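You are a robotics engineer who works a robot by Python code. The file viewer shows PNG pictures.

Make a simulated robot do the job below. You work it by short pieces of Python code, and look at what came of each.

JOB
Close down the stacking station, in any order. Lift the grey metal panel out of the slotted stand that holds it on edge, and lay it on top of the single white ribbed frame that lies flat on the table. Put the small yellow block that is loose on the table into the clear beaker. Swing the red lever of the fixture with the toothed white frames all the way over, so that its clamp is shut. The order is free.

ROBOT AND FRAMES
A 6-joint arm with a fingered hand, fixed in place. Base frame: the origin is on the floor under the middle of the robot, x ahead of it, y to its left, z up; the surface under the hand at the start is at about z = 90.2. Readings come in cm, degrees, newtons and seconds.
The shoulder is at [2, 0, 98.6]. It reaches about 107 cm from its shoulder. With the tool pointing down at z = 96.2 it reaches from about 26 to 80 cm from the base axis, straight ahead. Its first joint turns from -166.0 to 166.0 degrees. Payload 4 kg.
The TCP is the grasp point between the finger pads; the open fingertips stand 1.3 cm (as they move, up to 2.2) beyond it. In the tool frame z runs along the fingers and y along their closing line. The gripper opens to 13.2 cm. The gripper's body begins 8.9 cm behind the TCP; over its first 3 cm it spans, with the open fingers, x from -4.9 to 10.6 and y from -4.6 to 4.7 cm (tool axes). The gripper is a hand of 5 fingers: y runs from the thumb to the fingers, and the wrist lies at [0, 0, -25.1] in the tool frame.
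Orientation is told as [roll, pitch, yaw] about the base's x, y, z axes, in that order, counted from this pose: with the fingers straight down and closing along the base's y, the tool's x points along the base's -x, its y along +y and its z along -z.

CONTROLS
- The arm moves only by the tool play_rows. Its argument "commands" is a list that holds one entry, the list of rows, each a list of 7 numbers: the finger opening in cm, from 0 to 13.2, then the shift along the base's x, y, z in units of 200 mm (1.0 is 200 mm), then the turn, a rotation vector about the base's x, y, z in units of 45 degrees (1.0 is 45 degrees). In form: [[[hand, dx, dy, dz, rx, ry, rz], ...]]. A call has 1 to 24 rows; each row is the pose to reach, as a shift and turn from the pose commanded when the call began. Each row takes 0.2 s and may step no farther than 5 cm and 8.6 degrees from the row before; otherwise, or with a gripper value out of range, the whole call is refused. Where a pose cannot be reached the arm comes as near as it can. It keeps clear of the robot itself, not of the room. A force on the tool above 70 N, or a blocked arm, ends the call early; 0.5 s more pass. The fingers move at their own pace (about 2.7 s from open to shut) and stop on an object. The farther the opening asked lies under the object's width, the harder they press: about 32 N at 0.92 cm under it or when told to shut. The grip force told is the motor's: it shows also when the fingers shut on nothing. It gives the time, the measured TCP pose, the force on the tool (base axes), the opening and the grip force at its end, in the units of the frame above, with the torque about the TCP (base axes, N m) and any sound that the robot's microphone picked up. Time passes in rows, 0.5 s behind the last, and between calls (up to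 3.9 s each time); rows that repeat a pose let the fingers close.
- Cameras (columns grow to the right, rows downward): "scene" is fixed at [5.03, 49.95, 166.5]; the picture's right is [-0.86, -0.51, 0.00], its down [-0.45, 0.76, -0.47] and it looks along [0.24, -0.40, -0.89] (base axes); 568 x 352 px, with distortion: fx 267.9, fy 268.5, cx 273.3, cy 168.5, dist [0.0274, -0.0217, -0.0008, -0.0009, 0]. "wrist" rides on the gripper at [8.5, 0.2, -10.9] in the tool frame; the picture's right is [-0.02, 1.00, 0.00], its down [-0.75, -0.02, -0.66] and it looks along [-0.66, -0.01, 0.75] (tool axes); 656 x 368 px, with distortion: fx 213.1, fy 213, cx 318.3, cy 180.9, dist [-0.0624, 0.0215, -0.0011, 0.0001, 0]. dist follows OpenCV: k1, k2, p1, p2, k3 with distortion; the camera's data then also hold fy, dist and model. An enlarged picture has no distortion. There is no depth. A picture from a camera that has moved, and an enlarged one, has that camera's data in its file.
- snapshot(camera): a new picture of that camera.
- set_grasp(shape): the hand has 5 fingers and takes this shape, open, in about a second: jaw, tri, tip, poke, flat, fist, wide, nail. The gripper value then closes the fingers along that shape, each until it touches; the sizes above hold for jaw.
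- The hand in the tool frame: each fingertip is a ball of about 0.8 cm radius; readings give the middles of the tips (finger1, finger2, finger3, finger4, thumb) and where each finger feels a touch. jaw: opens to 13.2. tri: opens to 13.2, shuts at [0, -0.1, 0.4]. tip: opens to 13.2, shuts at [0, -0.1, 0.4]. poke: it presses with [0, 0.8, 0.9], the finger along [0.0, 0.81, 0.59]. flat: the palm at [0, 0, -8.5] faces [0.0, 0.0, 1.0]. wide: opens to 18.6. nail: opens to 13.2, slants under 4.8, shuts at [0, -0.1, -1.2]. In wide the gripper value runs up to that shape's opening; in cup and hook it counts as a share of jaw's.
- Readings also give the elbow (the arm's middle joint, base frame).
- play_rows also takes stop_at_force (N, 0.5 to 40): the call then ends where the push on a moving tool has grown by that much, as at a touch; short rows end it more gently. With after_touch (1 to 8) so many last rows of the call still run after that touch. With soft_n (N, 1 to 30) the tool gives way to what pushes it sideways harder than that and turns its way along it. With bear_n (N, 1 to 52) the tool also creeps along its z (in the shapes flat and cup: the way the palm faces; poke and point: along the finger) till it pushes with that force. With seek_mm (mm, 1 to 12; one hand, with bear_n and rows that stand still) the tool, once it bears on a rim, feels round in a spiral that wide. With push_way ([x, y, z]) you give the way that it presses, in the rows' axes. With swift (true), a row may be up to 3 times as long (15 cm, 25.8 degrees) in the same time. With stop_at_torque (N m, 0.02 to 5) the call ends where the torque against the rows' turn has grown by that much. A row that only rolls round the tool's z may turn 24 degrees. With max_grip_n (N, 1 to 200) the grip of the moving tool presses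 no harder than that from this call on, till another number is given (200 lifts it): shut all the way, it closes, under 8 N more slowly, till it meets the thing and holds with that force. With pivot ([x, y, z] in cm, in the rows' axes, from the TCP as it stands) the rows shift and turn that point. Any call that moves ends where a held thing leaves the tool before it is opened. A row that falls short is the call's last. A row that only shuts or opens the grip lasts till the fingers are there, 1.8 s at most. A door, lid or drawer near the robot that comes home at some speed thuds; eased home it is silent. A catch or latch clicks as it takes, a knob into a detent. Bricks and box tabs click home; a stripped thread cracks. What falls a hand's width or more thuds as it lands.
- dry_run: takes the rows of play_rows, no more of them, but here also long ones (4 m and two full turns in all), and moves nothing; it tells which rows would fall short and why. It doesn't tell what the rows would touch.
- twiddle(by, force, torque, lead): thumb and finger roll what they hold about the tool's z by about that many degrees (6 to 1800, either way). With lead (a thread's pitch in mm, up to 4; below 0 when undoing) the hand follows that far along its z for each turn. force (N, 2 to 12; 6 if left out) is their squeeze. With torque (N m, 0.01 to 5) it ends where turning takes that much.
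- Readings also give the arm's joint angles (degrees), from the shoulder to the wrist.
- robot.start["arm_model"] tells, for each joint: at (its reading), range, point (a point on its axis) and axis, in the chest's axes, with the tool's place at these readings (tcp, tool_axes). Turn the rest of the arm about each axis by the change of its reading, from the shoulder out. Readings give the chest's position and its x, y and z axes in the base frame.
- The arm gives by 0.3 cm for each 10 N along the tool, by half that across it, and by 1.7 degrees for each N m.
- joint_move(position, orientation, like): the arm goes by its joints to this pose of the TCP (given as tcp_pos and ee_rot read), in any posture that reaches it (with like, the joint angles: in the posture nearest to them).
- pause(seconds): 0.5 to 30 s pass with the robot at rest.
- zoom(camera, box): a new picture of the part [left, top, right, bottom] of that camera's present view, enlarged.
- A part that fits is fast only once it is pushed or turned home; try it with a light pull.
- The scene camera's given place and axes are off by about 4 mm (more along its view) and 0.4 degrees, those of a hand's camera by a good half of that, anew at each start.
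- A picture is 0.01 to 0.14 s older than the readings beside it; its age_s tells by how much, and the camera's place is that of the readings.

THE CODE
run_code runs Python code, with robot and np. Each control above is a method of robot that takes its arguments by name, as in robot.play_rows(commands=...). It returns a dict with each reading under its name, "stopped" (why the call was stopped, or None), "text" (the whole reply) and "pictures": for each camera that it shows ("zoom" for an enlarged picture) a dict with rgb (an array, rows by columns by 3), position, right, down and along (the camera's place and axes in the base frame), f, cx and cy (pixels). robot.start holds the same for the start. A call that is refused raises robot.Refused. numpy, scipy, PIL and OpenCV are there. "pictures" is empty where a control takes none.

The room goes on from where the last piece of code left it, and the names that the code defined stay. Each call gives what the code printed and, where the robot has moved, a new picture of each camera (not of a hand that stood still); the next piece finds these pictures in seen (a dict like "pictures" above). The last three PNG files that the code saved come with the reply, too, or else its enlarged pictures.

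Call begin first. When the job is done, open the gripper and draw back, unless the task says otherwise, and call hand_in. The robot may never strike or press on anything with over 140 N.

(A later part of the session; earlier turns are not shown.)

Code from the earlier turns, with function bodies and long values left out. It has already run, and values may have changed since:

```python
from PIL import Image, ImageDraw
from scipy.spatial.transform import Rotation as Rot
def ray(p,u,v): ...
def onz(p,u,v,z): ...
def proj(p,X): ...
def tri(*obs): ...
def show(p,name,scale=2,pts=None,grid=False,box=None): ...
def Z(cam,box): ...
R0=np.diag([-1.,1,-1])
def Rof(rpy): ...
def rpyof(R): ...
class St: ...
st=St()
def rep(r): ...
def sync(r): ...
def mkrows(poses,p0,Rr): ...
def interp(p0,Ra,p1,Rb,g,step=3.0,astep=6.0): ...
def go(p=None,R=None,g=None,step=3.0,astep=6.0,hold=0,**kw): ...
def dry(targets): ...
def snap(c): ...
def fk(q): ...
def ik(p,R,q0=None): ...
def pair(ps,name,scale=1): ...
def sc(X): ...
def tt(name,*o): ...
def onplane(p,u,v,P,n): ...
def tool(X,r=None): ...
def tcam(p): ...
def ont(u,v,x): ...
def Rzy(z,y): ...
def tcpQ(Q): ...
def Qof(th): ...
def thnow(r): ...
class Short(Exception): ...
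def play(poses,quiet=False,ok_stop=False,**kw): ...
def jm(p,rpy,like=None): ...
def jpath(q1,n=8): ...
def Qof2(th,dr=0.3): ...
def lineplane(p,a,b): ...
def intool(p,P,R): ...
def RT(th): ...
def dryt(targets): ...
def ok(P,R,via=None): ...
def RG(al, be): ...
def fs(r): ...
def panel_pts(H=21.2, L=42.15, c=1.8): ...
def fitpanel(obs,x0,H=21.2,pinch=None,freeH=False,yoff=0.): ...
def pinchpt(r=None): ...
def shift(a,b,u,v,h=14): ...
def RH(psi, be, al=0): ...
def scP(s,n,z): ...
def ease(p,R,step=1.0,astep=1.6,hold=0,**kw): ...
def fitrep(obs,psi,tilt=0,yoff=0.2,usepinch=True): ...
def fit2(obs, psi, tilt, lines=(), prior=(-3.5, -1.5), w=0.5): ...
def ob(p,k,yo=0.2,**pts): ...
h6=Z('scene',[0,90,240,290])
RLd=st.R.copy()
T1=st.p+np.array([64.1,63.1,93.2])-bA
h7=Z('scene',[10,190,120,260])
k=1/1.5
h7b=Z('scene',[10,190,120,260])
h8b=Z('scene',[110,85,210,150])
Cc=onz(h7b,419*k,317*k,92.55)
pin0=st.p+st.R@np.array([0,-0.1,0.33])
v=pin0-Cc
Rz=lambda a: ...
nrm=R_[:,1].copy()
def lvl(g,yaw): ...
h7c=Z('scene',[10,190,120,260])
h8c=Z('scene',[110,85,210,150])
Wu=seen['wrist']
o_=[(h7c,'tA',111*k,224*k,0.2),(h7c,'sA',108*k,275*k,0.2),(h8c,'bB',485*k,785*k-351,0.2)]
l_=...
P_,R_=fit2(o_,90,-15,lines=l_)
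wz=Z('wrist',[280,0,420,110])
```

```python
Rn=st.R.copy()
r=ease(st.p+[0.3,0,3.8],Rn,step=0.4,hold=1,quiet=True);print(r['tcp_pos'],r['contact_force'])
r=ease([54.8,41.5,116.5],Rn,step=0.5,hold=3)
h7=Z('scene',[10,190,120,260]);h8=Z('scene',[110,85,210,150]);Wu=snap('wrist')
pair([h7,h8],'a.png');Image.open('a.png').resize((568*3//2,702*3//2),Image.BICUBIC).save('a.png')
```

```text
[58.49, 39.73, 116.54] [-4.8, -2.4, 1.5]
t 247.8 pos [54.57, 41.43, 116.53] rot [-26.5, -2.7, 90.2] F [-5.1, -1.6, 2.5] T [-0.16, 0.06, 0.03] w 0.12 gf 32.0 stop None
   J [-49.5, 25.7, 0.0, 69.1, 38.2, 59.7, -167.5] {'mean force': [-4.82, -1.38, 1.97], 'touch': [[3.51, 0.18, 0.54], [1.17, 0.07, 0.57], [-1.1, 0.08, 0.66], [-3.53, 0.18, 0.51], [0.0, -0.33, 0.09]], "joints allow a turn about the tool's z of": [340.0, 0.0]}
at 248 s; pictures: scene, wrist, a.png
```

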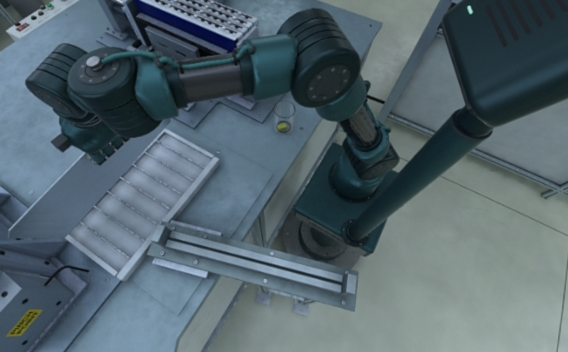

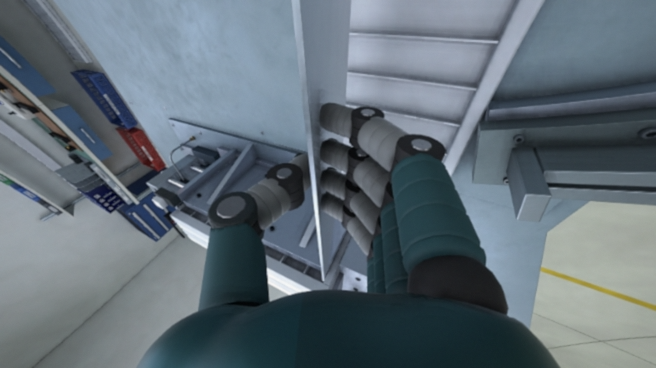

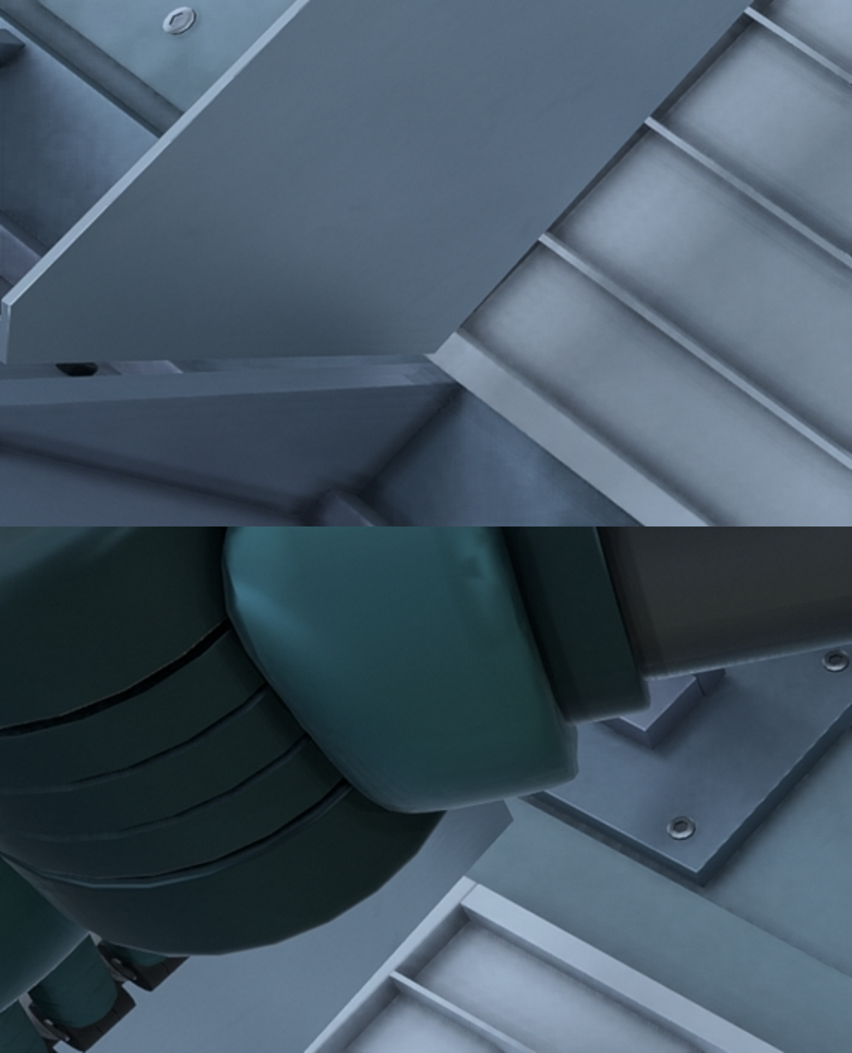

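```python
o_=[(h7,'tA',10*k,306*k,0.2),(h7,'sA',7*k,362*k,0.2),(h7,'bA',436*k,353*k,0.2),(h8,'bB',514*k,819*k-351,0.2)]
l_=[(h7,'tA','tB',310*k,2*k,0.2),(Wu,'bA','bB',351,5,0.2),(Wu,'bA','bB',346,90,0.2)]
P_,R_=fit2(o_,90,-15,lines=l_)
print('plane trace yaw',np.degrees(np.arctan2(-R_[0,1],R_[1,1])))
print('gusset tip', [onz(h7,455*k,384*k,z) for z in (91,92)], onz(h7,418*k,384*k,92.3),onz(h7,395*k,366*k,92.3))
```

```text
top mid [ 54.64  45.13 117.21] rpy [-15.91   6.55  86.78] res 0.05 pinch [-3.54  0.01 -1.4 ]
{'tA': [55.7, 64.2, 115.0], 'sA': [56.3, 65.8, 113.1], 'bA': [61.5, 63.4, 94.4], 'tB': [53.6, 26.0, 119.4], 'sB': [53.9, 24.0, 117.9], 'bB': [59.2, 21.5, 99.2]}
hand in panel xyz [-10.77  -9.83   0.77]
plane trace yaw 88.64761739153612
gusset tip [array([62.3 , 64.38, 91.  ]), array([61.54, 64.19, 92.  ])] [62.47 64.82 92.3 ] [63.72 64.81 92.3 ]
at 248 s; pictures: none, as the robot has not moved
```

```python
PINT=np.array([0,-0.1,0.33])
def posefor(C,gam,phi,R,Ly=24.6,Lz=19.95,yaw=-0.3):
    g=np.radians(gam);f=np.radians(phi)
    u=np.array([-np.sin(f),0,np.cos(f)]);n=np.array([np.cos(f),0,np.sin(f)])
    w=-np.array([0,1,0])*(Ly*np.cos(g)-Lz*np.sin(g))+u*(Lz*np.cos(g)+Ly*np.sin(g))+0.2*n
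    return np.array(C)+Rz(yaw)@w-R@PINT
RA=Rz(1.1)@Rn
P=posefor([60.3,63.5,93.1],6.55,15.9,RA);print(P,st.p)
r=ease(P,RA,step=0.4,hold=1,quiet=True)
P=posefor([60.3,63.5,92.5],6.55,15.9,RA)
r=go(P,RA,step=0.2,hold=3,quiet=True,stop_at_force=12);print(r['tcp_pos'],r['mean force'],r['ft_torque'])
for gam,phi,cx in ((5,19,60.4),(3.3,22,60.6)):
    P=posefor([cx,63.5,92.5],gam,phi,RA)
    r=go(P,RA,step=0.25,hold=3,quiet=True,stop_at_force=14);print(gam,r['tcp_pos'],r['mean force'],r['ft_torque'])
h7=Z('scene',[10,190,120,260]);h8=Z('scene',[110,85,210,150]);Wu=snap('wrist')
pair([h7,h8],'a.png');Image.open('a.png').resize((568*3//2,702*3//2),Image.BICUBIC).save('a.png')
```

```text
[ 53.94  41.35 115.16] [ 54.8  41.5 116.5]
[53.67, 41.14, 114.54] [-6.04, -2.52, 2.97] [-0.13, 0.04, 0.0]
5 [52.87, 40.75, 113.72] [-7.59, -5.54, 6.64] [-0.07, 0.05, 0.07]
3.3 [52.2, 39.99, 112.83] [-5.78, -5.41, 5.65] [0.13, -0.02, 0.11]
at 255 s; pictures: scene, wrist, a.png
```

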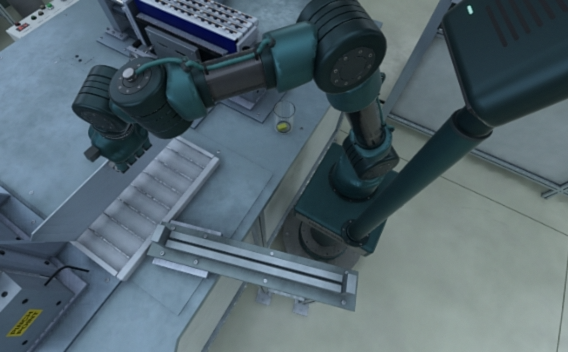

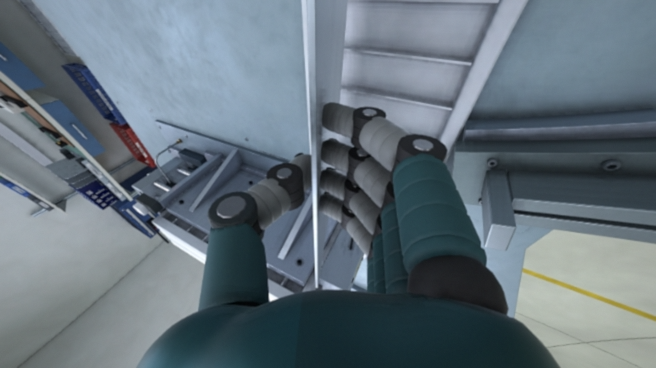

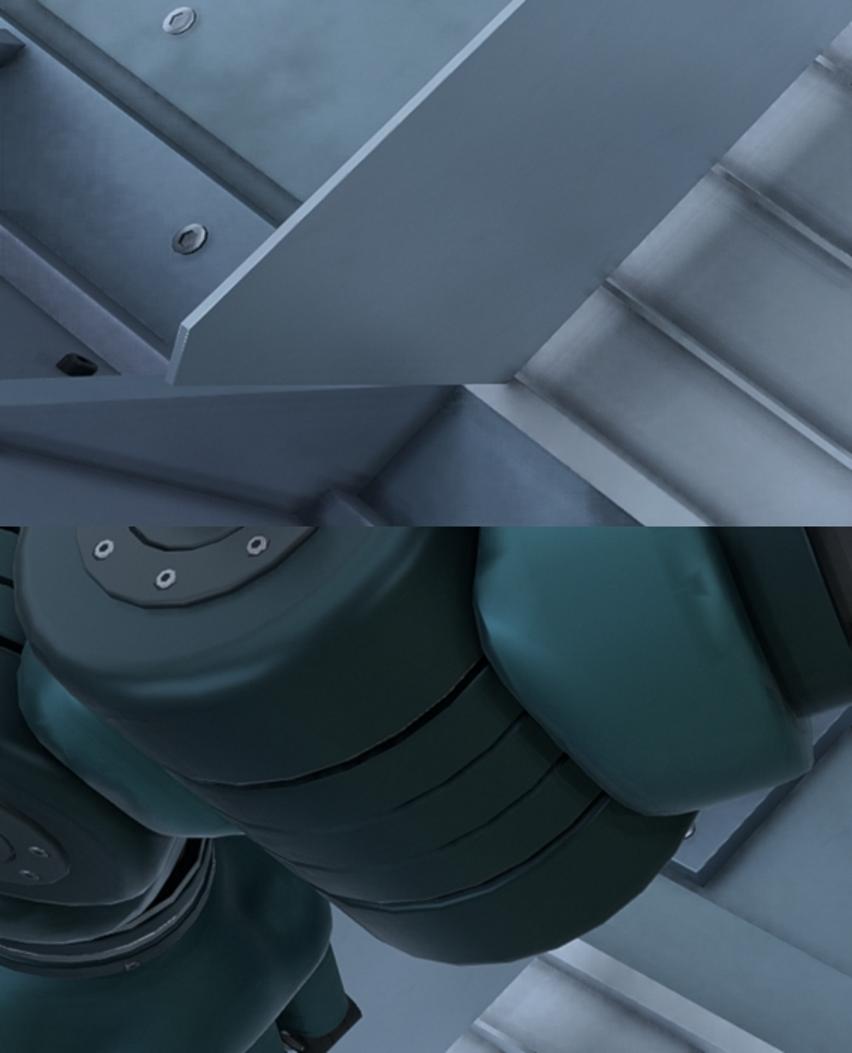

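```python
o_=[(h7,'tA',188*k,327*k,0.2),(h7,'sA',174*k,385*k,0.2),(h7,'bA',511*k,382*k,0.2)]
l_=[(h7,'tA','tB',527*k,2*k,0.2),(h8,'bA','bB',540*k,957*k-351,0.2),(h8,'bA','bB',448*k,1050*k-351,0.2),(Wu,'bA','bB',347,5,0.2),(Wu,'bA','bB',340,90,0.2)]
P_,R_=fit2(o_,90,-22,lines=l_)
print('plane trace yaw',np.degrees(np.arctan2(-R_[0,1],R_[1,1])))
print('corner',onz(h7,511*k,382*k,92.5))
```

```text
top mid [ 52.27  43.66 113.64] rpy [-18.01   3.25  86.46] res 0.07 pinch [-3.57  0.01 -1.33]
{'tA': [53.5, 62.9, 112.5], 'sA': [54.1, 64.5, 110.7], 'bA': [60.1, 63.1, 92.1], 'tB': [51.1, 24.5, 114.7], 'sB': [51.5, 22.5, 113.1], 'bB': [57.5, 21.1, 94.5]}
hand in panel xyz [-8.99 -7.28  2.85]
plane trace yaw 87.51432692129944
corner [59.48 63.01 92.5 ]
at 255 s; pictures: none, as the robot has not moved
```

```python
for gam,phi,cx in ((1.5,21,59.6),(0,24,59.8),(0,30,60.1)):
    P=posefor([cx,63.4 if gam else 63.6,92.5],gam,phi,RA,Lz=20.0)
    r=go(P,RA,step=0.25,hold=3,quiet=True,stop_at_force=14);print(gam,r['tcp_pos'],r['mean force'],r['ft_torque'],r['width'])
print(r['touch'])
h7=Z('scene',[30,120,230,290]);Wu=snap('wrist')
show(h7,'a.png',2)
```

```text
1.5 [51.8, 39.17, 112.27] [-5.93, -4.33, 4.73] [0.23, 0.04, 0.12] 0.17
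0 [51.21, 38.92, 111.58] [-8.22, -6.0, 8.41] [0.17, 0.02, 0.02] 0.17
0 [49.54, 38.79, 110.5] [-9.46, -6.91, 11.44] [0.14, -0.1, 0.1] 0.15
[[3.51, 0.37, 0.6], [1.15, 0.23, 0.48], [-1.14, 0.03, 0.49], [-3.39, -0.13, 0.39], [0.03, -0.21, 0.15]]
at 261 s; pictures: scene, wrist, a.png
```

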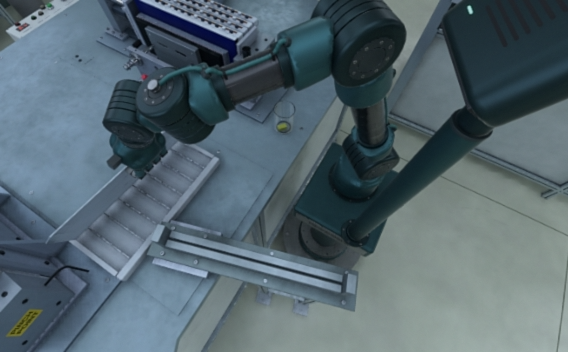

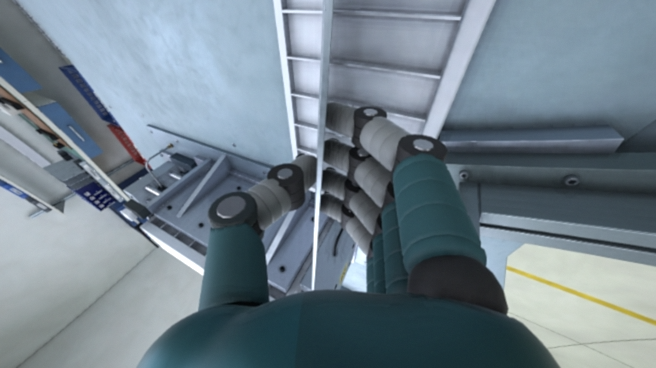

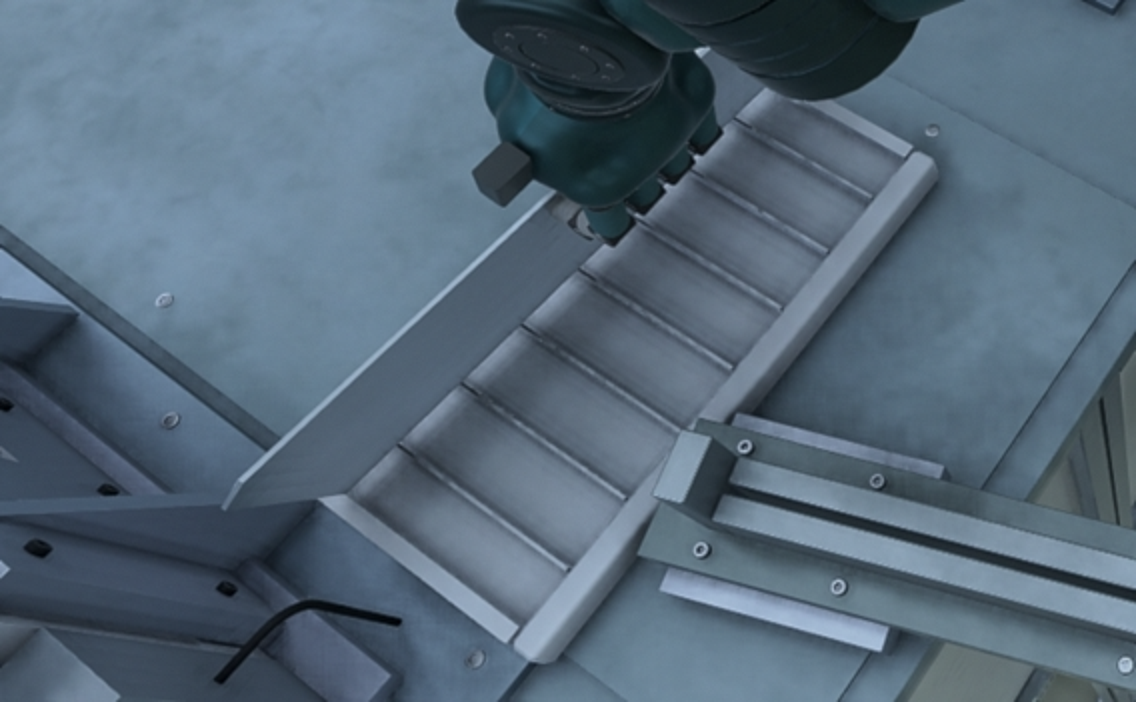

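```python
E=np.array([onz(h7,u/2,v/2,92.5) for u,v in [(346,494),(397,445),(461,383),(521,324),(579,268),(734,118),(765,88)]]);print(E)
pf=np.polyfit(E[:,1],E[:,0],1);print('yaw',90-np.degrees(np.arctan(pf[0])),'x at 39',np.polyval(pf,39))
o_=ob(h7,2,tA=(242,481),sA=(226,509),bA=(346,494))
l_=[(h7,'tA','tB',277,97,0.2),(h7,'bA','bB',289.5,134,0.2),(h7,'bA','bB',367,59,0.2)]
P_,R_=fit2(o_,90,-28,lines=l_)
print('frame',[onz(h7,u/2,v/2,92.5) for u,v in [(508,643),(912,146)]], [onz(h6,u/2,v/2,92.5) for u,v in [(534,649),(877,229)]])
```

```text
[[59.79 62.79 92.5 ]
 [59.47 58.79 92.5 ]
 [59.08 53.5  92.5 ]
 [58.74 48.23 92.5 ]
 [58.33 42.93 92.5 ]
 [57.16 27.3  92.5 ]
 [56.91 23.89 92.5 ]]
yaw 85.78104708141342 x at 39 58.029889782959124
top mid [ 49.44  42.41 111.5 ] rpy [-25.72  -0.23  85.83] res 0.04 pinch [-3.57 -0.01 -1.37]
{'tA': [50.8, 61.6, 111.6], 'sA': [51.8, 63.4, 110.0], 'bA': [60.2, 62.8, 92.3], 'tB': [48.0, 23.2, 111.4], 'sB': [48.7, 21.3, 109.8], 'bB': [57.2, 20.8, 92.1]}
hand in panel xyz [-1.29 -4.92  3.82]
frame [array([43.76, 63.94, 92.5 ]), array([43.69, 22.22, 92.5 ])] [array([43.75, 63.85, 92.5 ]), array([43.54, 22.17, 92.5 ])]
at 261 s; pictures: none, as the robot has not moved
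```

```python
def RHP(psi,phi,al,de):
    return Rz(psi)@Rot.from_euler('x',-phi,degrees=True).as_matrix()@Rot.from_euler('y',al,degrees=True).as_matrix()@Rot.from_euler('x',de,degrees=True).as_matrix()@R0
def arcpose(Ex,Ey,psi,phi,al,de,L=19.9,ze=92.4):
    f=np.radians(phi);w=np.array([-np.sin(f)*L+0.2*np.cos(f),0,np.cos(f)*L+0.2*np.sin(f)])
    R=RHP(psi,phi,al,de);return np.array([Ex,Ey,ze])+Rz(psi-90)@w-R@PINT,R
print(arcpose(58.1,38.25,85.8,25.7,-4.9,-1.3)[0],st.r['tcp_pos'])
seq=[(28,0,88.5),(32,3,87.5),(37,6,87),(42,9,86.5),(48,13,86.5)]
tg=[]
for phi,de,psi in seq:
    P,_=arcpose(58.1,38.25,85.8,phi,-4.9,de);tg.append((P,RHP(psi,phi,-4.9,de)))
fin=[arcpose(ex,39.3,89.7,phi,-4.9,de) for ex,phi,de in [(61,58,17),(63,68,23),(64.2,78,29),(64.5,84,33)]]
for P,R in tg+fin: print(P,rpyof(R),ik(P,R)[0])
print(dryt(tg+fin))
for P,R in tg:
    r=go(P,R,step=0.4,astep=1.5,hold=2,quiet=True,stop_at_force=15);print(r['tcp_pos'],r['mean force'],r['ft_torque'],r['width'])
print(r['touch'])
h7=Z('scene',[30,120,230,290]);Wu=snap('wrist')
show(h7,'a.png',2)
```

```text
[ 49.43  38.86 110.67] [49.54, 38.79, 110.5]
[ 48.71  38.91 110.31] [-28.09  -4.33  90.8 ] [ -50.89   16.53    0.     94.21   26.38   44.24 -151.54]
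[ 47.5   39.   109.62] [-29.09  -4.15  90.1 ] [ -52.81   15.88    0.     96.75   28.05   42.19 -149.84]
[ 46.06  39.11 108.64] [-31.1   -3.91  89.95] [ -55.37   15.08    0.    100.48   30.09   38.56 -147.86]
[ 44.7   39.2  107.54] [-33.1   -3.64  89.78] [ -57.95   14.63    0.    104.01   32.16   35.02 -145.65]
[ 43.21  39.31 106.08] [-35.1   -3.28  90.15] [ -60.64   14.43    0.    107.97   33.87   31.07 -143.14]
[ 43.94  39.36 103.3 ] [-41.09  -2.59  93.86] [ -61.72   15.82    0.    114.31   34.79   19.36 -142.08]
[ 44.32  39.37 100.2 ] [-45.07  -1.83  94.24] [ -63.17   18.97    0.    118.42   37.32   11.23 -138.36]
[44.46 39.37 96.87] [-49.04  -1.02  94.49] [ -64.96   23.15    0.    122.21   40.72    3.32 -133.36]
[44.41 39.38 94.81] [-51.02  -0.51  94.57] [ -66.05   26.04    0.    124.07   42.87   -0.73 -129.99]
every row is in reach
[48.49, 38.8, 110.72] [-8.83, -6.23, 9.97] [-0.03, -0.09, -0.06] 0.16
t 264.1 pos [47.04, 38.76, 110.42] rot [-29.3, -4.3, 90.2] F [-9.3, -5.3, 8.7] T [-0.01, -0.06, -0.04] w 0.17 gf 31.9 stop stopped in row 6: the force on the tool changed by as much as was asked; the commanded pose now lies on the row's line, as far along as the tool got
   J [-53.4, 14.9, 0.0, 96.9, 28.8, 42.8, -150.2] {'mean force': [-11.02, -5.61, 11.0], 'touch': [[3.47, 0.23, 0.67], [1.2, 0.07, 0.47], [-1.06, 0.01, 0.52], [-3.43, -0.12, 0.36], [0.04, -0.21, 0.11]], "joints allow a turn about the tool's z of": [320.0, -20.0], 'stopped in row 6': "the force on the tool changed by as much as was asked; the commanded pose now lies on the row's line, as far along as the tool got"}
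Traceback (most recent call last):
  File "code82", line 15, in <module>
    r=go(P,R,step=0.4,astep=1.5,hold=2,quiet=True,stop_at_force=15);print(r['tcp_pos'],r['mean force'],r['ft_torque'],r['width'])
  File "code3", line 48, in go
    return play(ps,**kw)
  File "code35", line 13, in play
    raise Short(f"stopped={r['stopped']} short={short} err={err:.2f}")
Short: stopped=stopped in row 6: the force on the tool changed by as much as was asked; the commanded pose now lies on the row's line, as far along as the tool got short=False err=0.95
at 264 s; pictures: scene, wrist
```

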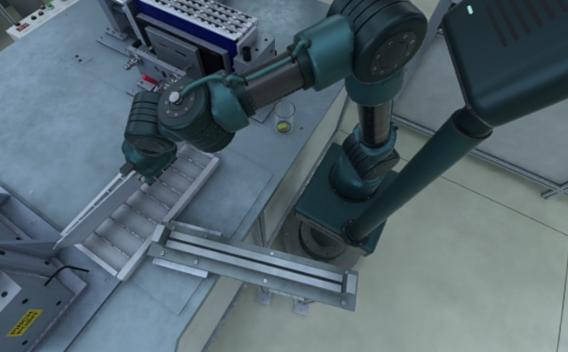

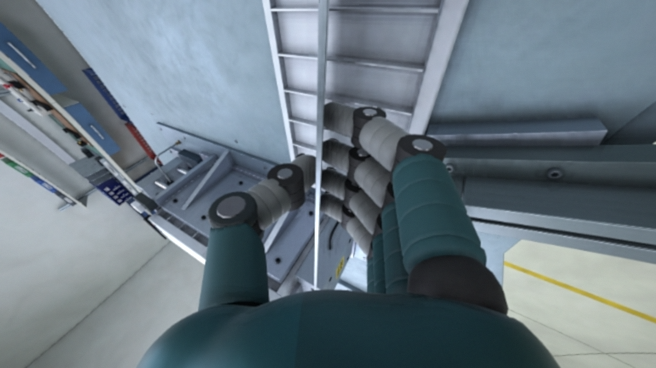

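```python
h7=Z('scene',[30,120,230,290]);Wu=snap('wrist')
show(h7,'a.png',2)
wz=Z('wrist',[250,0,410,150]);show(wz,'b.png',1.5)
```

```text
at 264 s; pictures: a.png, b.png
```

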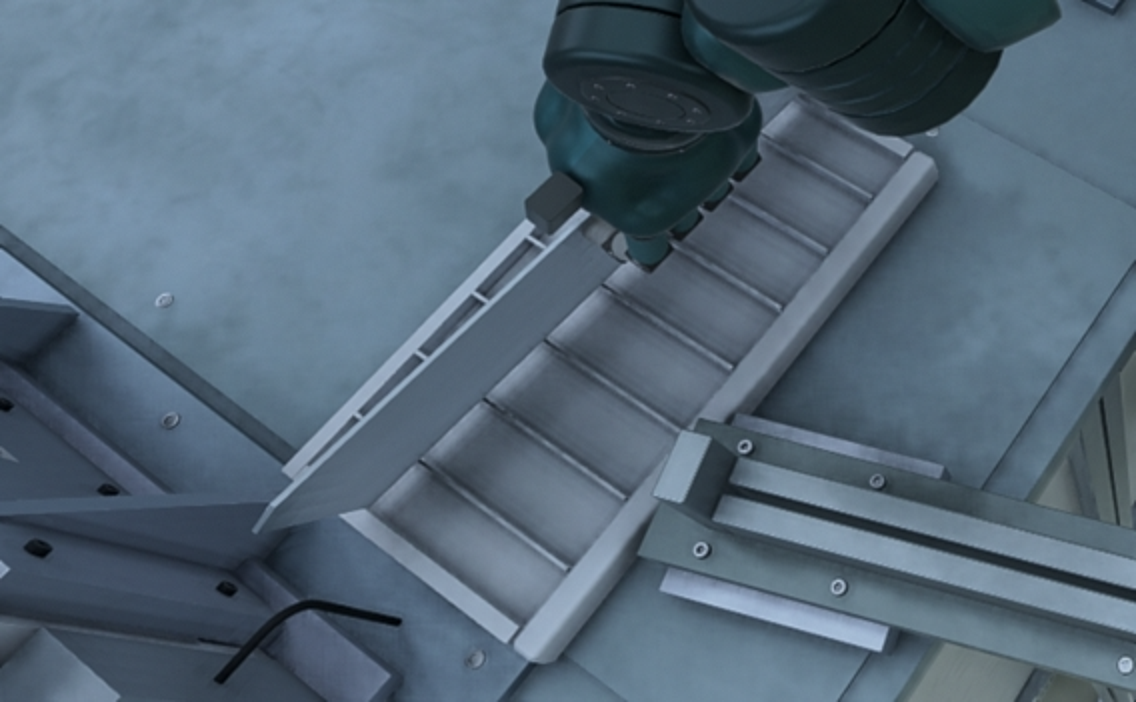

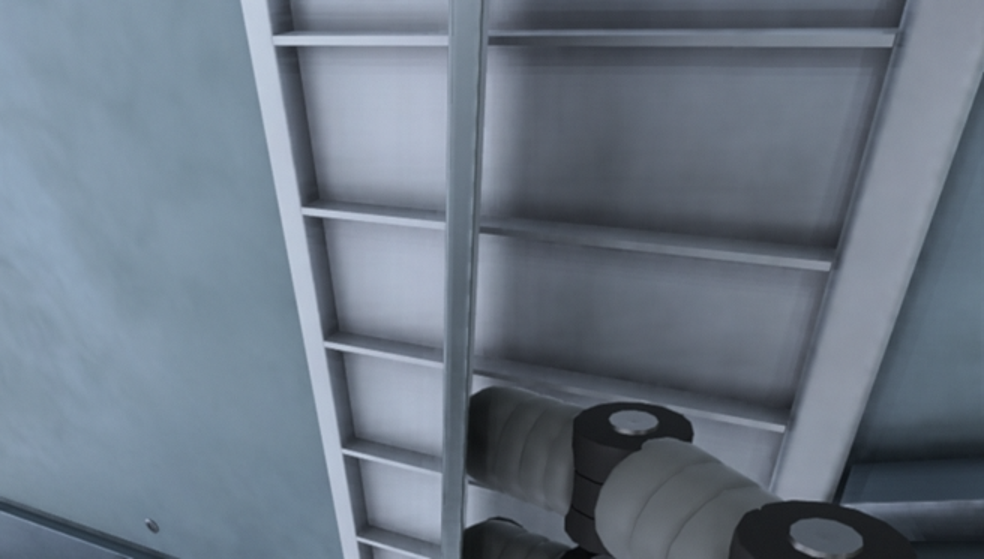

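```python
def edge(p,uvs,z=92.4):
    E=np.array([onz(p,u/2,v/2,z) for u,v in uvs]);pf=np.polyfit(E[:,1],E[:,0],1)
    yaw=90-np.degrees(np.arctan(pf[0]));print('edge ends',E[0],E[-1],'yaw',round(yaw,1),'x at 38.3',round(np.polyval(pf,38.3),2));return np.polyval(pf,38.3),yaw
Ex,psiE=edge(h7,[(366,508),(417,461),(482,398),(543,340),(601,285),(760,132),(797,97)])
o_=ob(h7,2,tA=(272,506),sA=(256,534),bA=(366,508))
l_=[(h7,'tA','tB',294,107.5,0.2),(h7,'bA','bB',300.5,142.5,0.2),(h7,'bA','bB',380,66,0.2)]
P_,R_=fit2(o_,90,-28,lines=l_)
v=pinchpt()-np.array([Ex,38.3,92.4]);print(v,np.hypot(v[0],v[2]),np.degrees(np.arctan2(-v[0],v[2])))
Eo=np.array([Ex,38.3,92.4]);ax=Rz(psiE-90)@np.array([0,1.,0])
phi0=np.degrees(np.arctan2(-v[0],v[2]))
def arc2(phi,de,psi):
    w=Rot.from_rotvec(-ax*np.radians(phi-phi0)).as_matrix()@v
    R=RHP(psi,phi,-4.9,de);return Eo+w-R@PINT,R
for phi,de,psi in [(30,1,87.5),(34,4,87),(38,7,86.5),(43,10,86.5),(48,13,86.5)]:
    P,R=arc2(phi,de,psi)
    r=go(P,R,step=0.4,astep=1.5,hold=2,quiet=True,stop_at_force=15);print(P,r['tcp_pos'],r['mean force'],r['ft_torque'],r['width'])
print(r['touch'])
h7=Z('scene',[30,120,230,290]);Wu=snap('wrist')
show(h7,'a.png',2)
```

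```text
edge ends [58.01 62.76 92.4 ] [54.25 23.22 92.4 ] yaw 84.7 x at 38.3 55.66
top mid [ 47.1   42.52 111.19] rpy [-26.27  -0.36  84.99] res 0.11 pinch [-3.72 -0.03 -1.11]
{'tA': [48.8, 61.7, 111.3], 'sA': [49.7, 63.5, 109.7], 'bA': [58.4, 62.8, 92.1], 'tB': [45.4, 23.3, 111.1], 'sB': [46.1, 21.5, 109.4], 'bB': [54.7, 20.8, 91.9]}
hand in panel xyz [-2.96 -5.84  2.93]
[-8.37  0.48 17.78] 19.653507171454617 25.2081963747384
t 265.3 pos [46.42, 38.72, 110.64] rot [-29.3, -4.3, 90.2] F [-8.7, -5.8, 10.0] T [0.03, -0.13, -0.05] w 0.17 gf 32.4 stop stopped in row 4: the force on the tool changed by as much as was asked; the commanded pose now lies on the row's line, as far along as the tool got
   J [-53.9, 14.3, 0.0, 97.6, 29.1, 42.7, -149.9] {'touch': [[3.44, 0.34, 0.58], [1.2, 0.11, 0.42], [-1.08, 0.03, 0.46], [-3.4, -0.11, 0.49], [-0.04, -0.15, 0.13]], "joints allow a turn about the tool's z of": [320.0, -20.0], 'stopped in row 4': "the force on the tool changed by as much as was asked; the commanded pose now lies on the row's line, as far along as the tool got"}
Traceback (most recent call last):
  File "code84", line 16, in <module>
    r=go(P,R,step=0.4,astep=1.5,hold=2,quiet=True,stop_at_force=15);print(P,r['tcp_pos'],r['mean force'],r['ft_torque'],r['width'])
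  File "code3", line 48, in go
    return play(ps,**kw)
  File "code35", line 13, in play
    raise Short(f"stopped={r['stopped']} short={short} err={err:.2f}")
Short: stopped=stopped in row 4: the force on the tool changed by as much as was asked; the commanded pose now lies on the row's line, as far along as the tool got short=False err=1.30
at 265 s; pictures: scene, wrist
```

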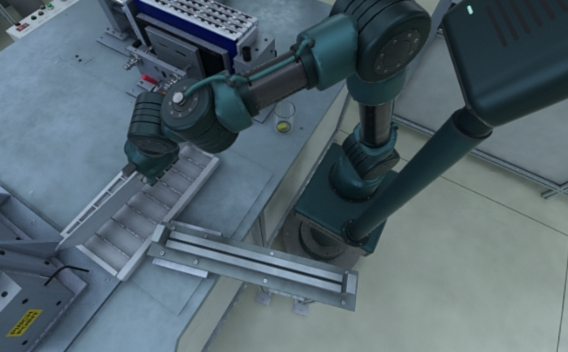

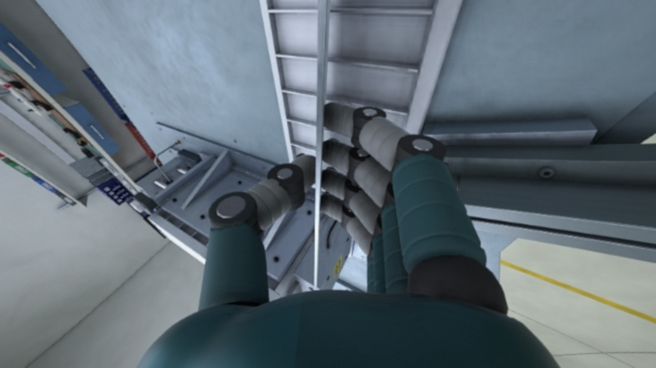

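```python
h7=Z('scene',[30,120,230,290]);Wu=snap('wrist')
show(h7,'a.png',2)
h9=Z('scene',[95,140,175,210]);show(h9,'b.png',1.7)
r=robot.pause(seconds=0.6);st.r=r;rep(r)
```

```text
t 265.9 pos [46.41, 38.72, 110.65] rot [-29.3, -4.3, 90.2] F [-9.9, -5.6, 9.4] T [0.02, -0.12, -0.07] w 0.17 gf 32.1 stop None
   J [-53.9, 14.3, 0.0, 97.6, 29.1, 42.8, -149.9] {'mean force': [-8.8, -5.58, 9.23], 'touch': [[3.45, 0.29, 0.53], [1.24, 0.22, 0.46], [-1.08, 0.1, 0.47], [-3.42, -0.17, 0.41], [-0.06, -0.18, 0.12]]}
at 266 s; pictures: scene, wrist, a.png, b.png
```

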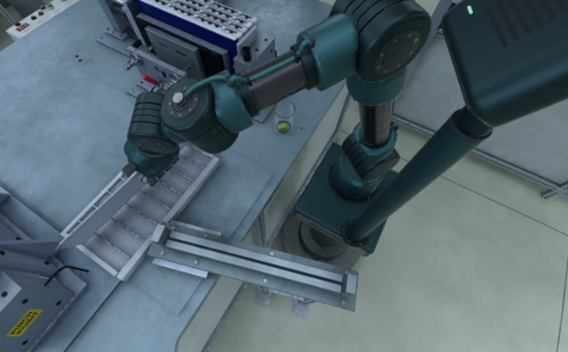

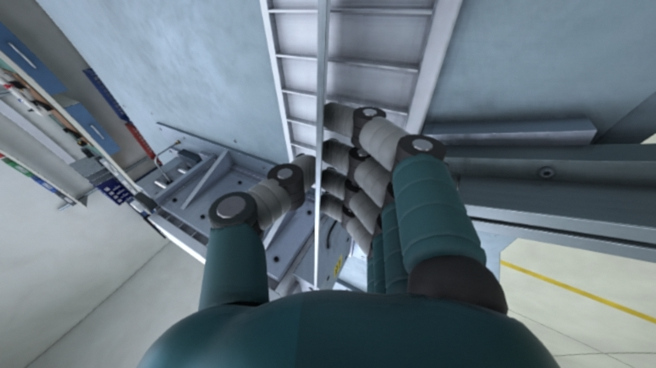

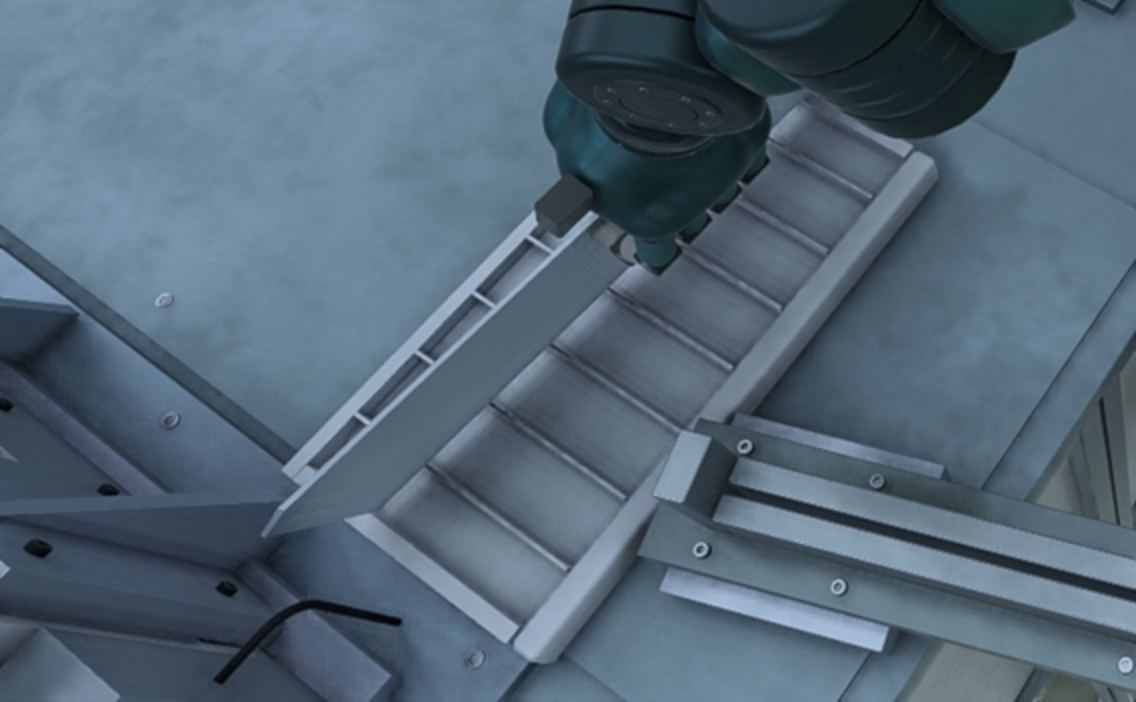

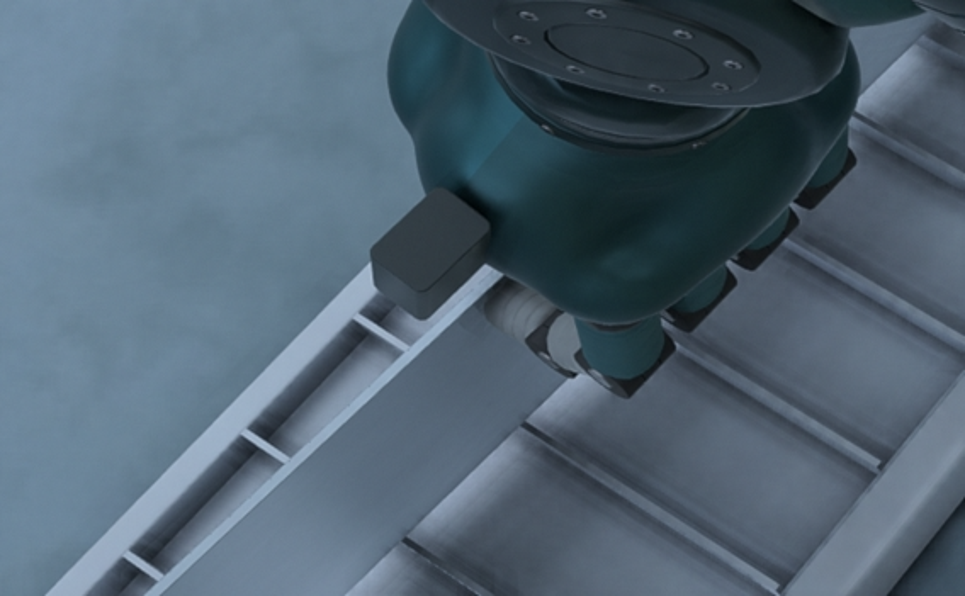

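```python
Ex,psiE=edge(h7,[(375,513),(426,466),(490,404),(551,345),(609,290),(769,137),(805,100)])
sync(st.r);Pn=st.p.copy()
for dz,th in ((0.3,30),(0.6,31),(0.9,32),(1.2,33)):
    R=RHP(87,th,-4.9,0)
    r=go(Pn+[0,0,-dz],R,step=0.15,astep=0.6,hold=3,quiet=True);print(dz,r['tcp_pos'],r['mean force'],r['ft_torque'],r['width'])
    if np.linalg.norm(np.array(r['mean force'])-[-8.8,-5.6,9.3])>16: break
print(r['touch'])
h7=Z('scene',[30,120,230,290]);Wu=snap('wrist')
show(h7,'a.png',2)
```

```text
edge ends [57.24 62.69 92.4 ] [53.53 23.11 92.4 ] yaw 84.6 x at 38.3 54.87
0.3 [46.04, 38.75, 110.39] [-12.36, -6.3, 13.81] [0.11, -0.15, 0.04] 0.17
0.6 [46.2, 38.73, 110.22] [-15.3, -6.11, 17.5] [0.11, -0.18, 0.03] 0.17
0.9 [46.24, 38.72, 110.0] [-15.14, -5.3, 17.42] [0.19, -0.2, 0.09] 0.17
1.2 [46.18, 38.7, 109.67] [-17.93, -5.89, 19.65] [0.14, -0.19, 0.08] 0.17
[[3.55, 0.17, 0.62], [1.19, 0.08, 0.55], [-1.08, 0.15, 0.56], [-3.34, 0.0, 0.35], [-0.02, -0.18, 0.08]]
at 270 s; pictures: scene, wrist, a.png
```

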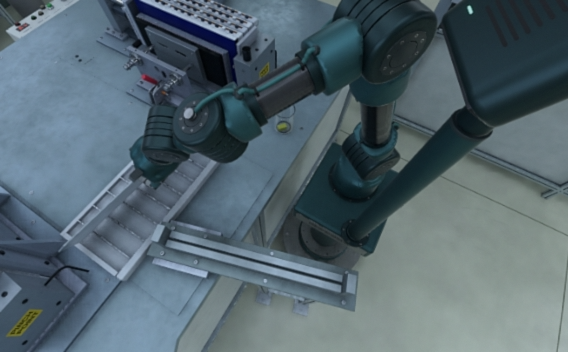

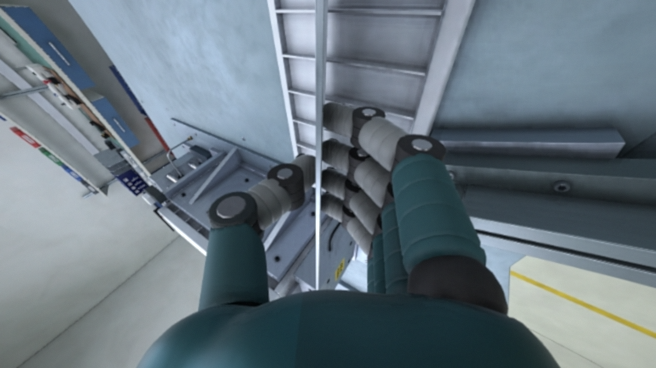

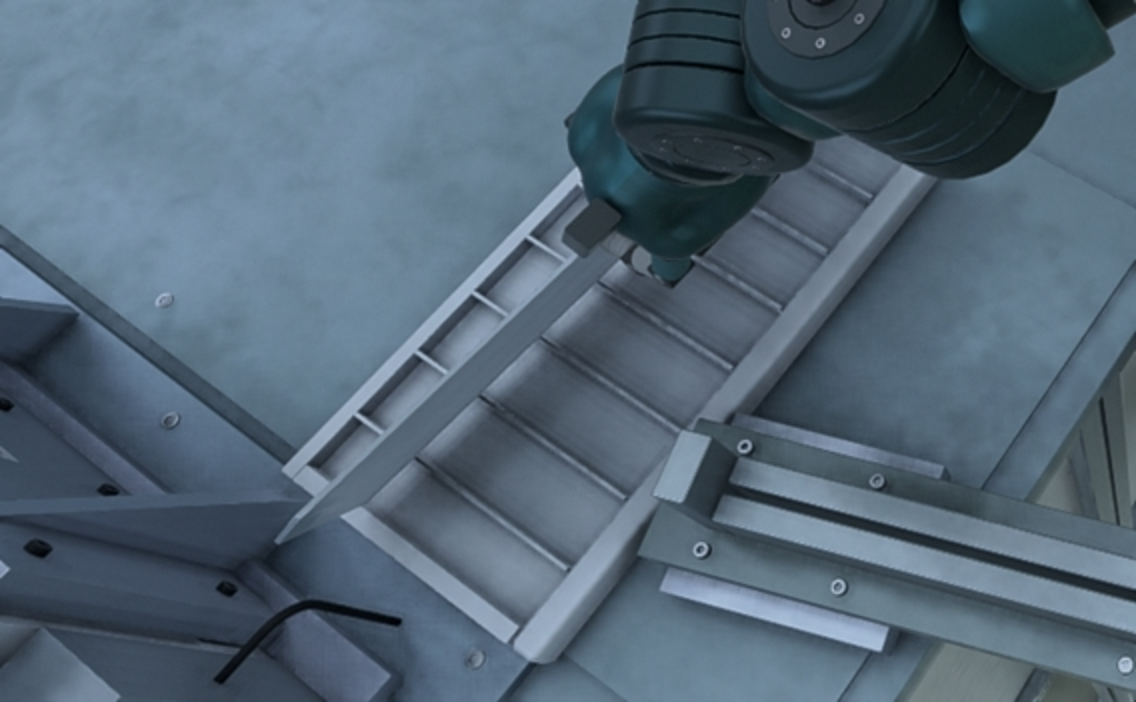

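```python
Ex,psiE=edge(h7,[(364,506),(414,458),(478,395),(539,336),(597,282)])
def pp_(x,y,z,psi,phi,de,al=-4.9):
    R=RHP(psi,phi,al,de);return np.array([x,y,z])-R@PINT,R
tg=[pp_(45.3,38.8,108.8,87,33,0),pp_(44.0,38.9,107.8,87,38,3),pp_(44.0,39.0,106.5,88,44.5,8),pp_(44.0,39.1,105,89,50.5,12)]
tg2=[pp_(44.1,39.2,103,90,58,16),pp_(44.3,39.3,100,90,67.5,22),pp_(44.5,39.3,96.8,90,77,28),pp_(44.5,39.3,94.6,90,83.5,32)]
print(dryt(tg+tg2))
for P,R in tg:
    r=go(P,R,step=0.3,astep=1.2,hold=2,quiet=True);print(P,r['tcp_pos'],r['mean force'],r['ft_torque'],r['width'])
    if np.linalg.norm(np.array(r['mean force'])-[-8.8,-5.6,9.3])>22: break
print(r['touch'])
h7=Z('scene',[30,120,230,290]);Wu=snap('wrist')
show(h7,'a.png',2)
```

```text
edge ends [58.22 62.74 92.4 ] [56.49 43.07 92.4 ] yaw 85.1 x at 38.3 56.13
every row is in reach
[ 45.04  38.79 109.02] [44.82, 38.86, 109.28] [-14.4, -5.19, 15.32] [0.17, -0.1, 0.04] 0.17
[ 43.73  38.89 108.01] [43.42, 38.84, 108.18] [-15.82, -4.41, 15.89] [0.2, -0.05, 0.18] 0.16
[ 43.72  38.98 106.7 ] [43.47, 39.06, 106.92] [-14.69, -3.67, 13.42] [0.21, -0.06, 0.22] 0.17
[ 43.72  39.08 105.2 ] [43.57, 39.0, 105.03] [-11.32, -3.13, 10.24] [0.19, -0.14, 0.18] 0.2
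[[3.56, 0.12, 0.41], [1.25, 0.23, 0.38], [-1.12, 0.05, 0.39], [-3.35, 0.1, 0.33], [0.02, -0.03, 0.17]]
at 277 s; pictures: scene, wrist, a.png
```

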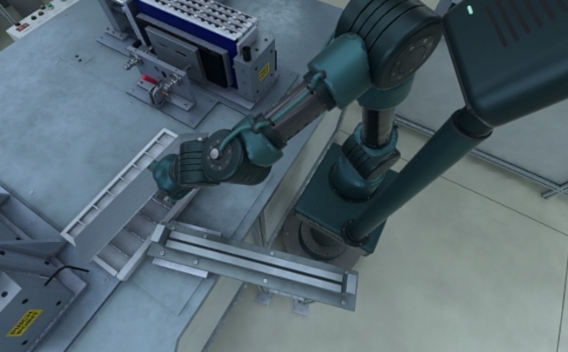

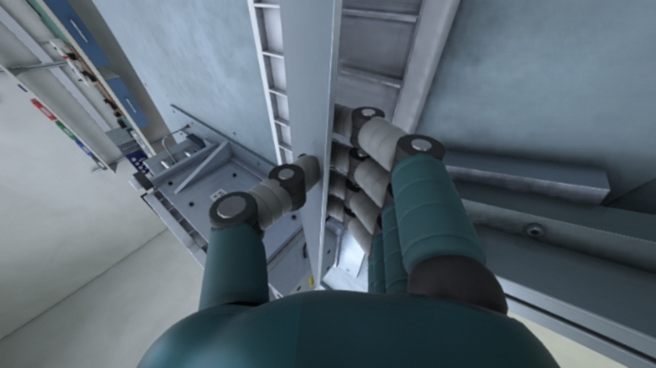

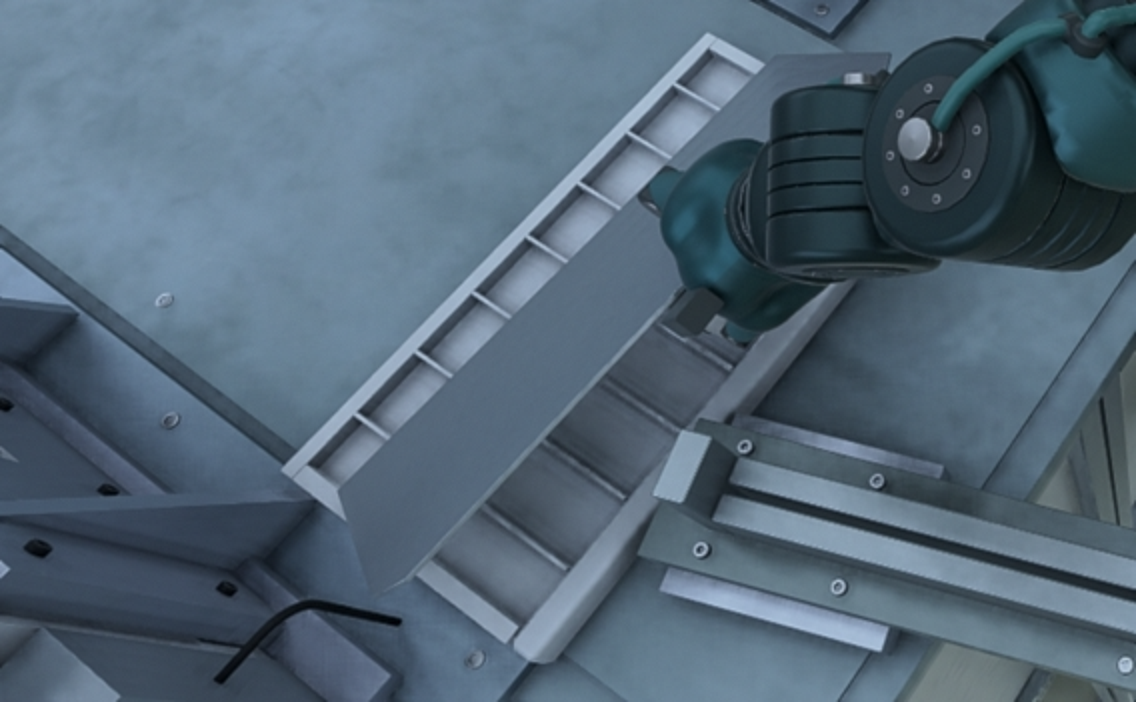

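```python
o_=ob(h7,2,yo=-0.2,bA=(338,490),sA=(372,592),tA=(403,578),bB=(774,54),sB=(891,52))
l_=[(h7,'bA','bB',225.5,188.5,-0.2),(h7,'bA','bB',310,104,-0.2)]
P_,R_=fit2(o_,88,-50,lines=l_)
print('frame',[onz(h7,u/2,v/2,92.5) for u,v in [(508,643),(282,469),(708,32)]])
```

```text
top mid [ 42.73  42.57 105.83] rpy [-50.93  -0.44  87.3 ] res 0.18 pinch [-3.49 -0.06 -1.61]
{'tA': [43.6, 61.8, 106.0], 'sA': [45.1, 63.6, 104.9], 'bA': [60.3, 62.9, 92.5], 'tB': [41.8, 23.3, 105.7], 'sB': [43.1, 21.5, 104.5], 'bB': [58.3, 20.8, 92.2]}
hand in panel xyz [12.35 -6.37  1.35]
frame [array([43.76, 63.94, 92.5 ]), array([64.79, 63.84, 92.5 ]), array([64.46, 22.04, 92.5 ])]
at 277 s; pictures: none, as the robot has not moved
```

```python
tg=[pp_(44.1,39.3,103,91,58,16,-6),pp_(44.2,39.45,101.5,91.5,63,19,-6),pp_(44.4,39.5,100,91.5,67.5,22,-6)]
print(dryt(tg))
for P,R in tg:
    r=go(P,R,step=0.35,astep=1.2,hold=2,quiet=True);print(P,r['tcp_pos'],r['mean force'],r['ft_torque'],r['width'])
    if np.linalg.norm(np.array(r['mean force'])-[-8.8,-5.6,9.3])>22: break
print(r['touch'])
h7=Z('scene',[30,120,230,290]);Wu=snap('wrist')
show(h7,'a.png',2)
```

```text
every row is in reach
[ 43.81  39.26 103.18] [43.79, 39.22, 103.28] [-8.97, -3.6, 8.38] [0.13, -0.15, 0.09] 0.2
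[ 43.9   39.41 101.67] [43.74, 39.46, 101.62] [-7.63, -2.37, 5.69] [0.11, -0.19, 0.1] 0.2
[ 44.1   39.46 100.16] [44.05, 39.55, 99.97] [-8.31, -1.91, 5.87] [0.13, -0.21, 0.17] 0.2
[[3.47, 0.23, 0.28], [1.21, 0.3, 0.27], [-1.2, 0.18, 0.38], [-3.42, 0.19, 0.32], [0.0, -0.1, 0.33]]
at 282 s; pictures: scene, wrist, a.png
```

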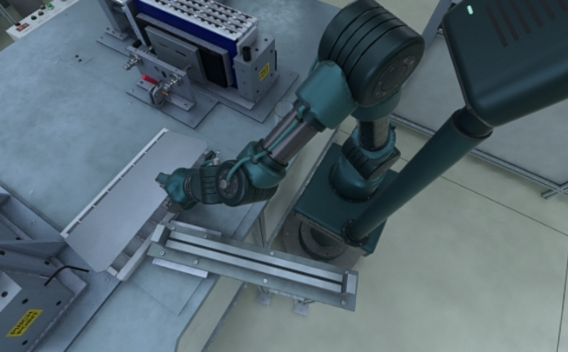

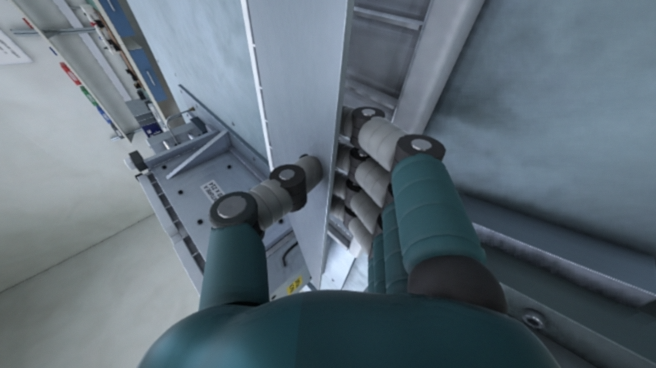

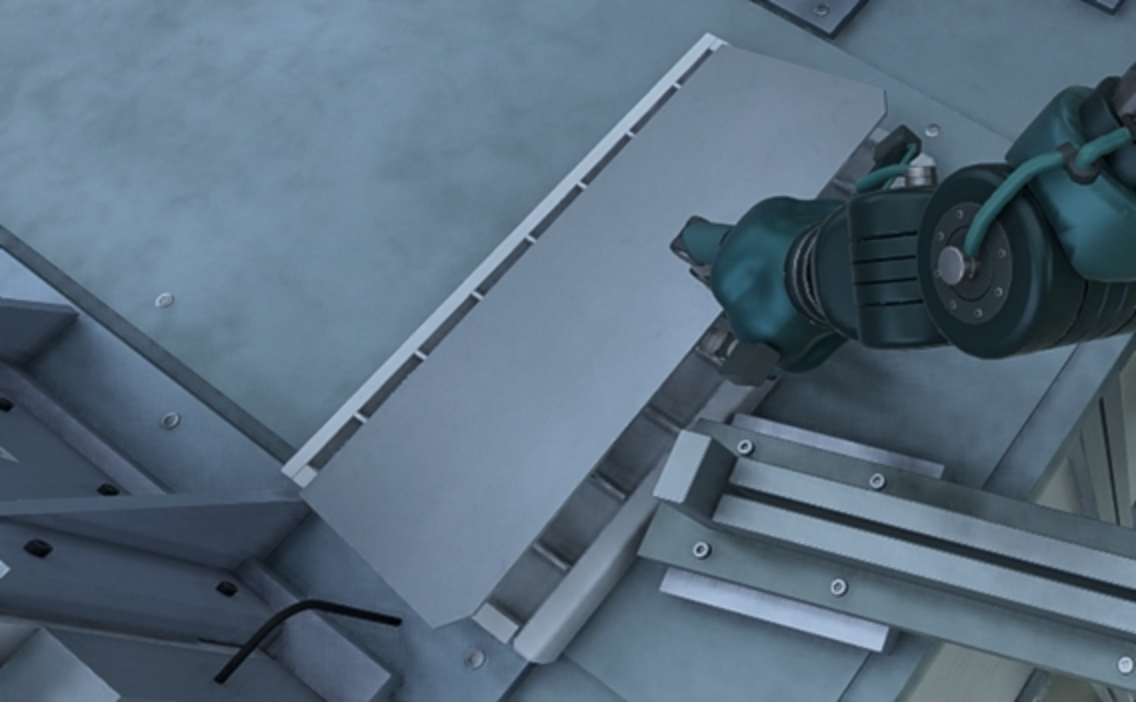

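```python
o_=ob(h7,2,yo=-0.2,bA=(300,493),sA=(432,628),tA=(471,616),bB=(721,44),sB=(885,90),tB=(887,113))
P_,R_=fit2(o_,90,-68)
print('frame',[onz(h7,u/2,v/2,92.5) for u,v in [(508,643),(282,469),(708,32)]])
print(st.r['fingertips'],st.r['joint angles'])
```

```text
top mid [ 42.49  43.15 100.49] rpy [-68.29  -0.27  90.48] res 0.2 pinch [-3.58 -0.07 -1.94]
{'tA': [42.3, 62.4, 100.6], 'sA': [44.0, 64.2, 99.9], 'bA': [62.2, 64.4, 92.7], 'tB': [42.7, 23.9, 100.4], 'sB': [44.3, 22.1, 99.7], 'bB': [62.6, 22.3, 92.5]}
hand in panel xyz [22.31 -6.99  0.6 ]
frame [array([43.76, 63.94, 92.5 ]), array([64.79, 63.84, 92.5 ]), array([64.46, 22.04, 92.5 ])]
[[3.51, 0.7, 0.57], [1.18, 0.81, 0.46], [-1.17, 0.65, 0.56], [-3.51, 0.63, 0.59], [0.0, -0.68, 0.04]] [-62.9, 18.2, 0.0, 120.7, 35.7, 7.5, -139.1]
at 282 s; pictures: none, as the robot has not moved
```

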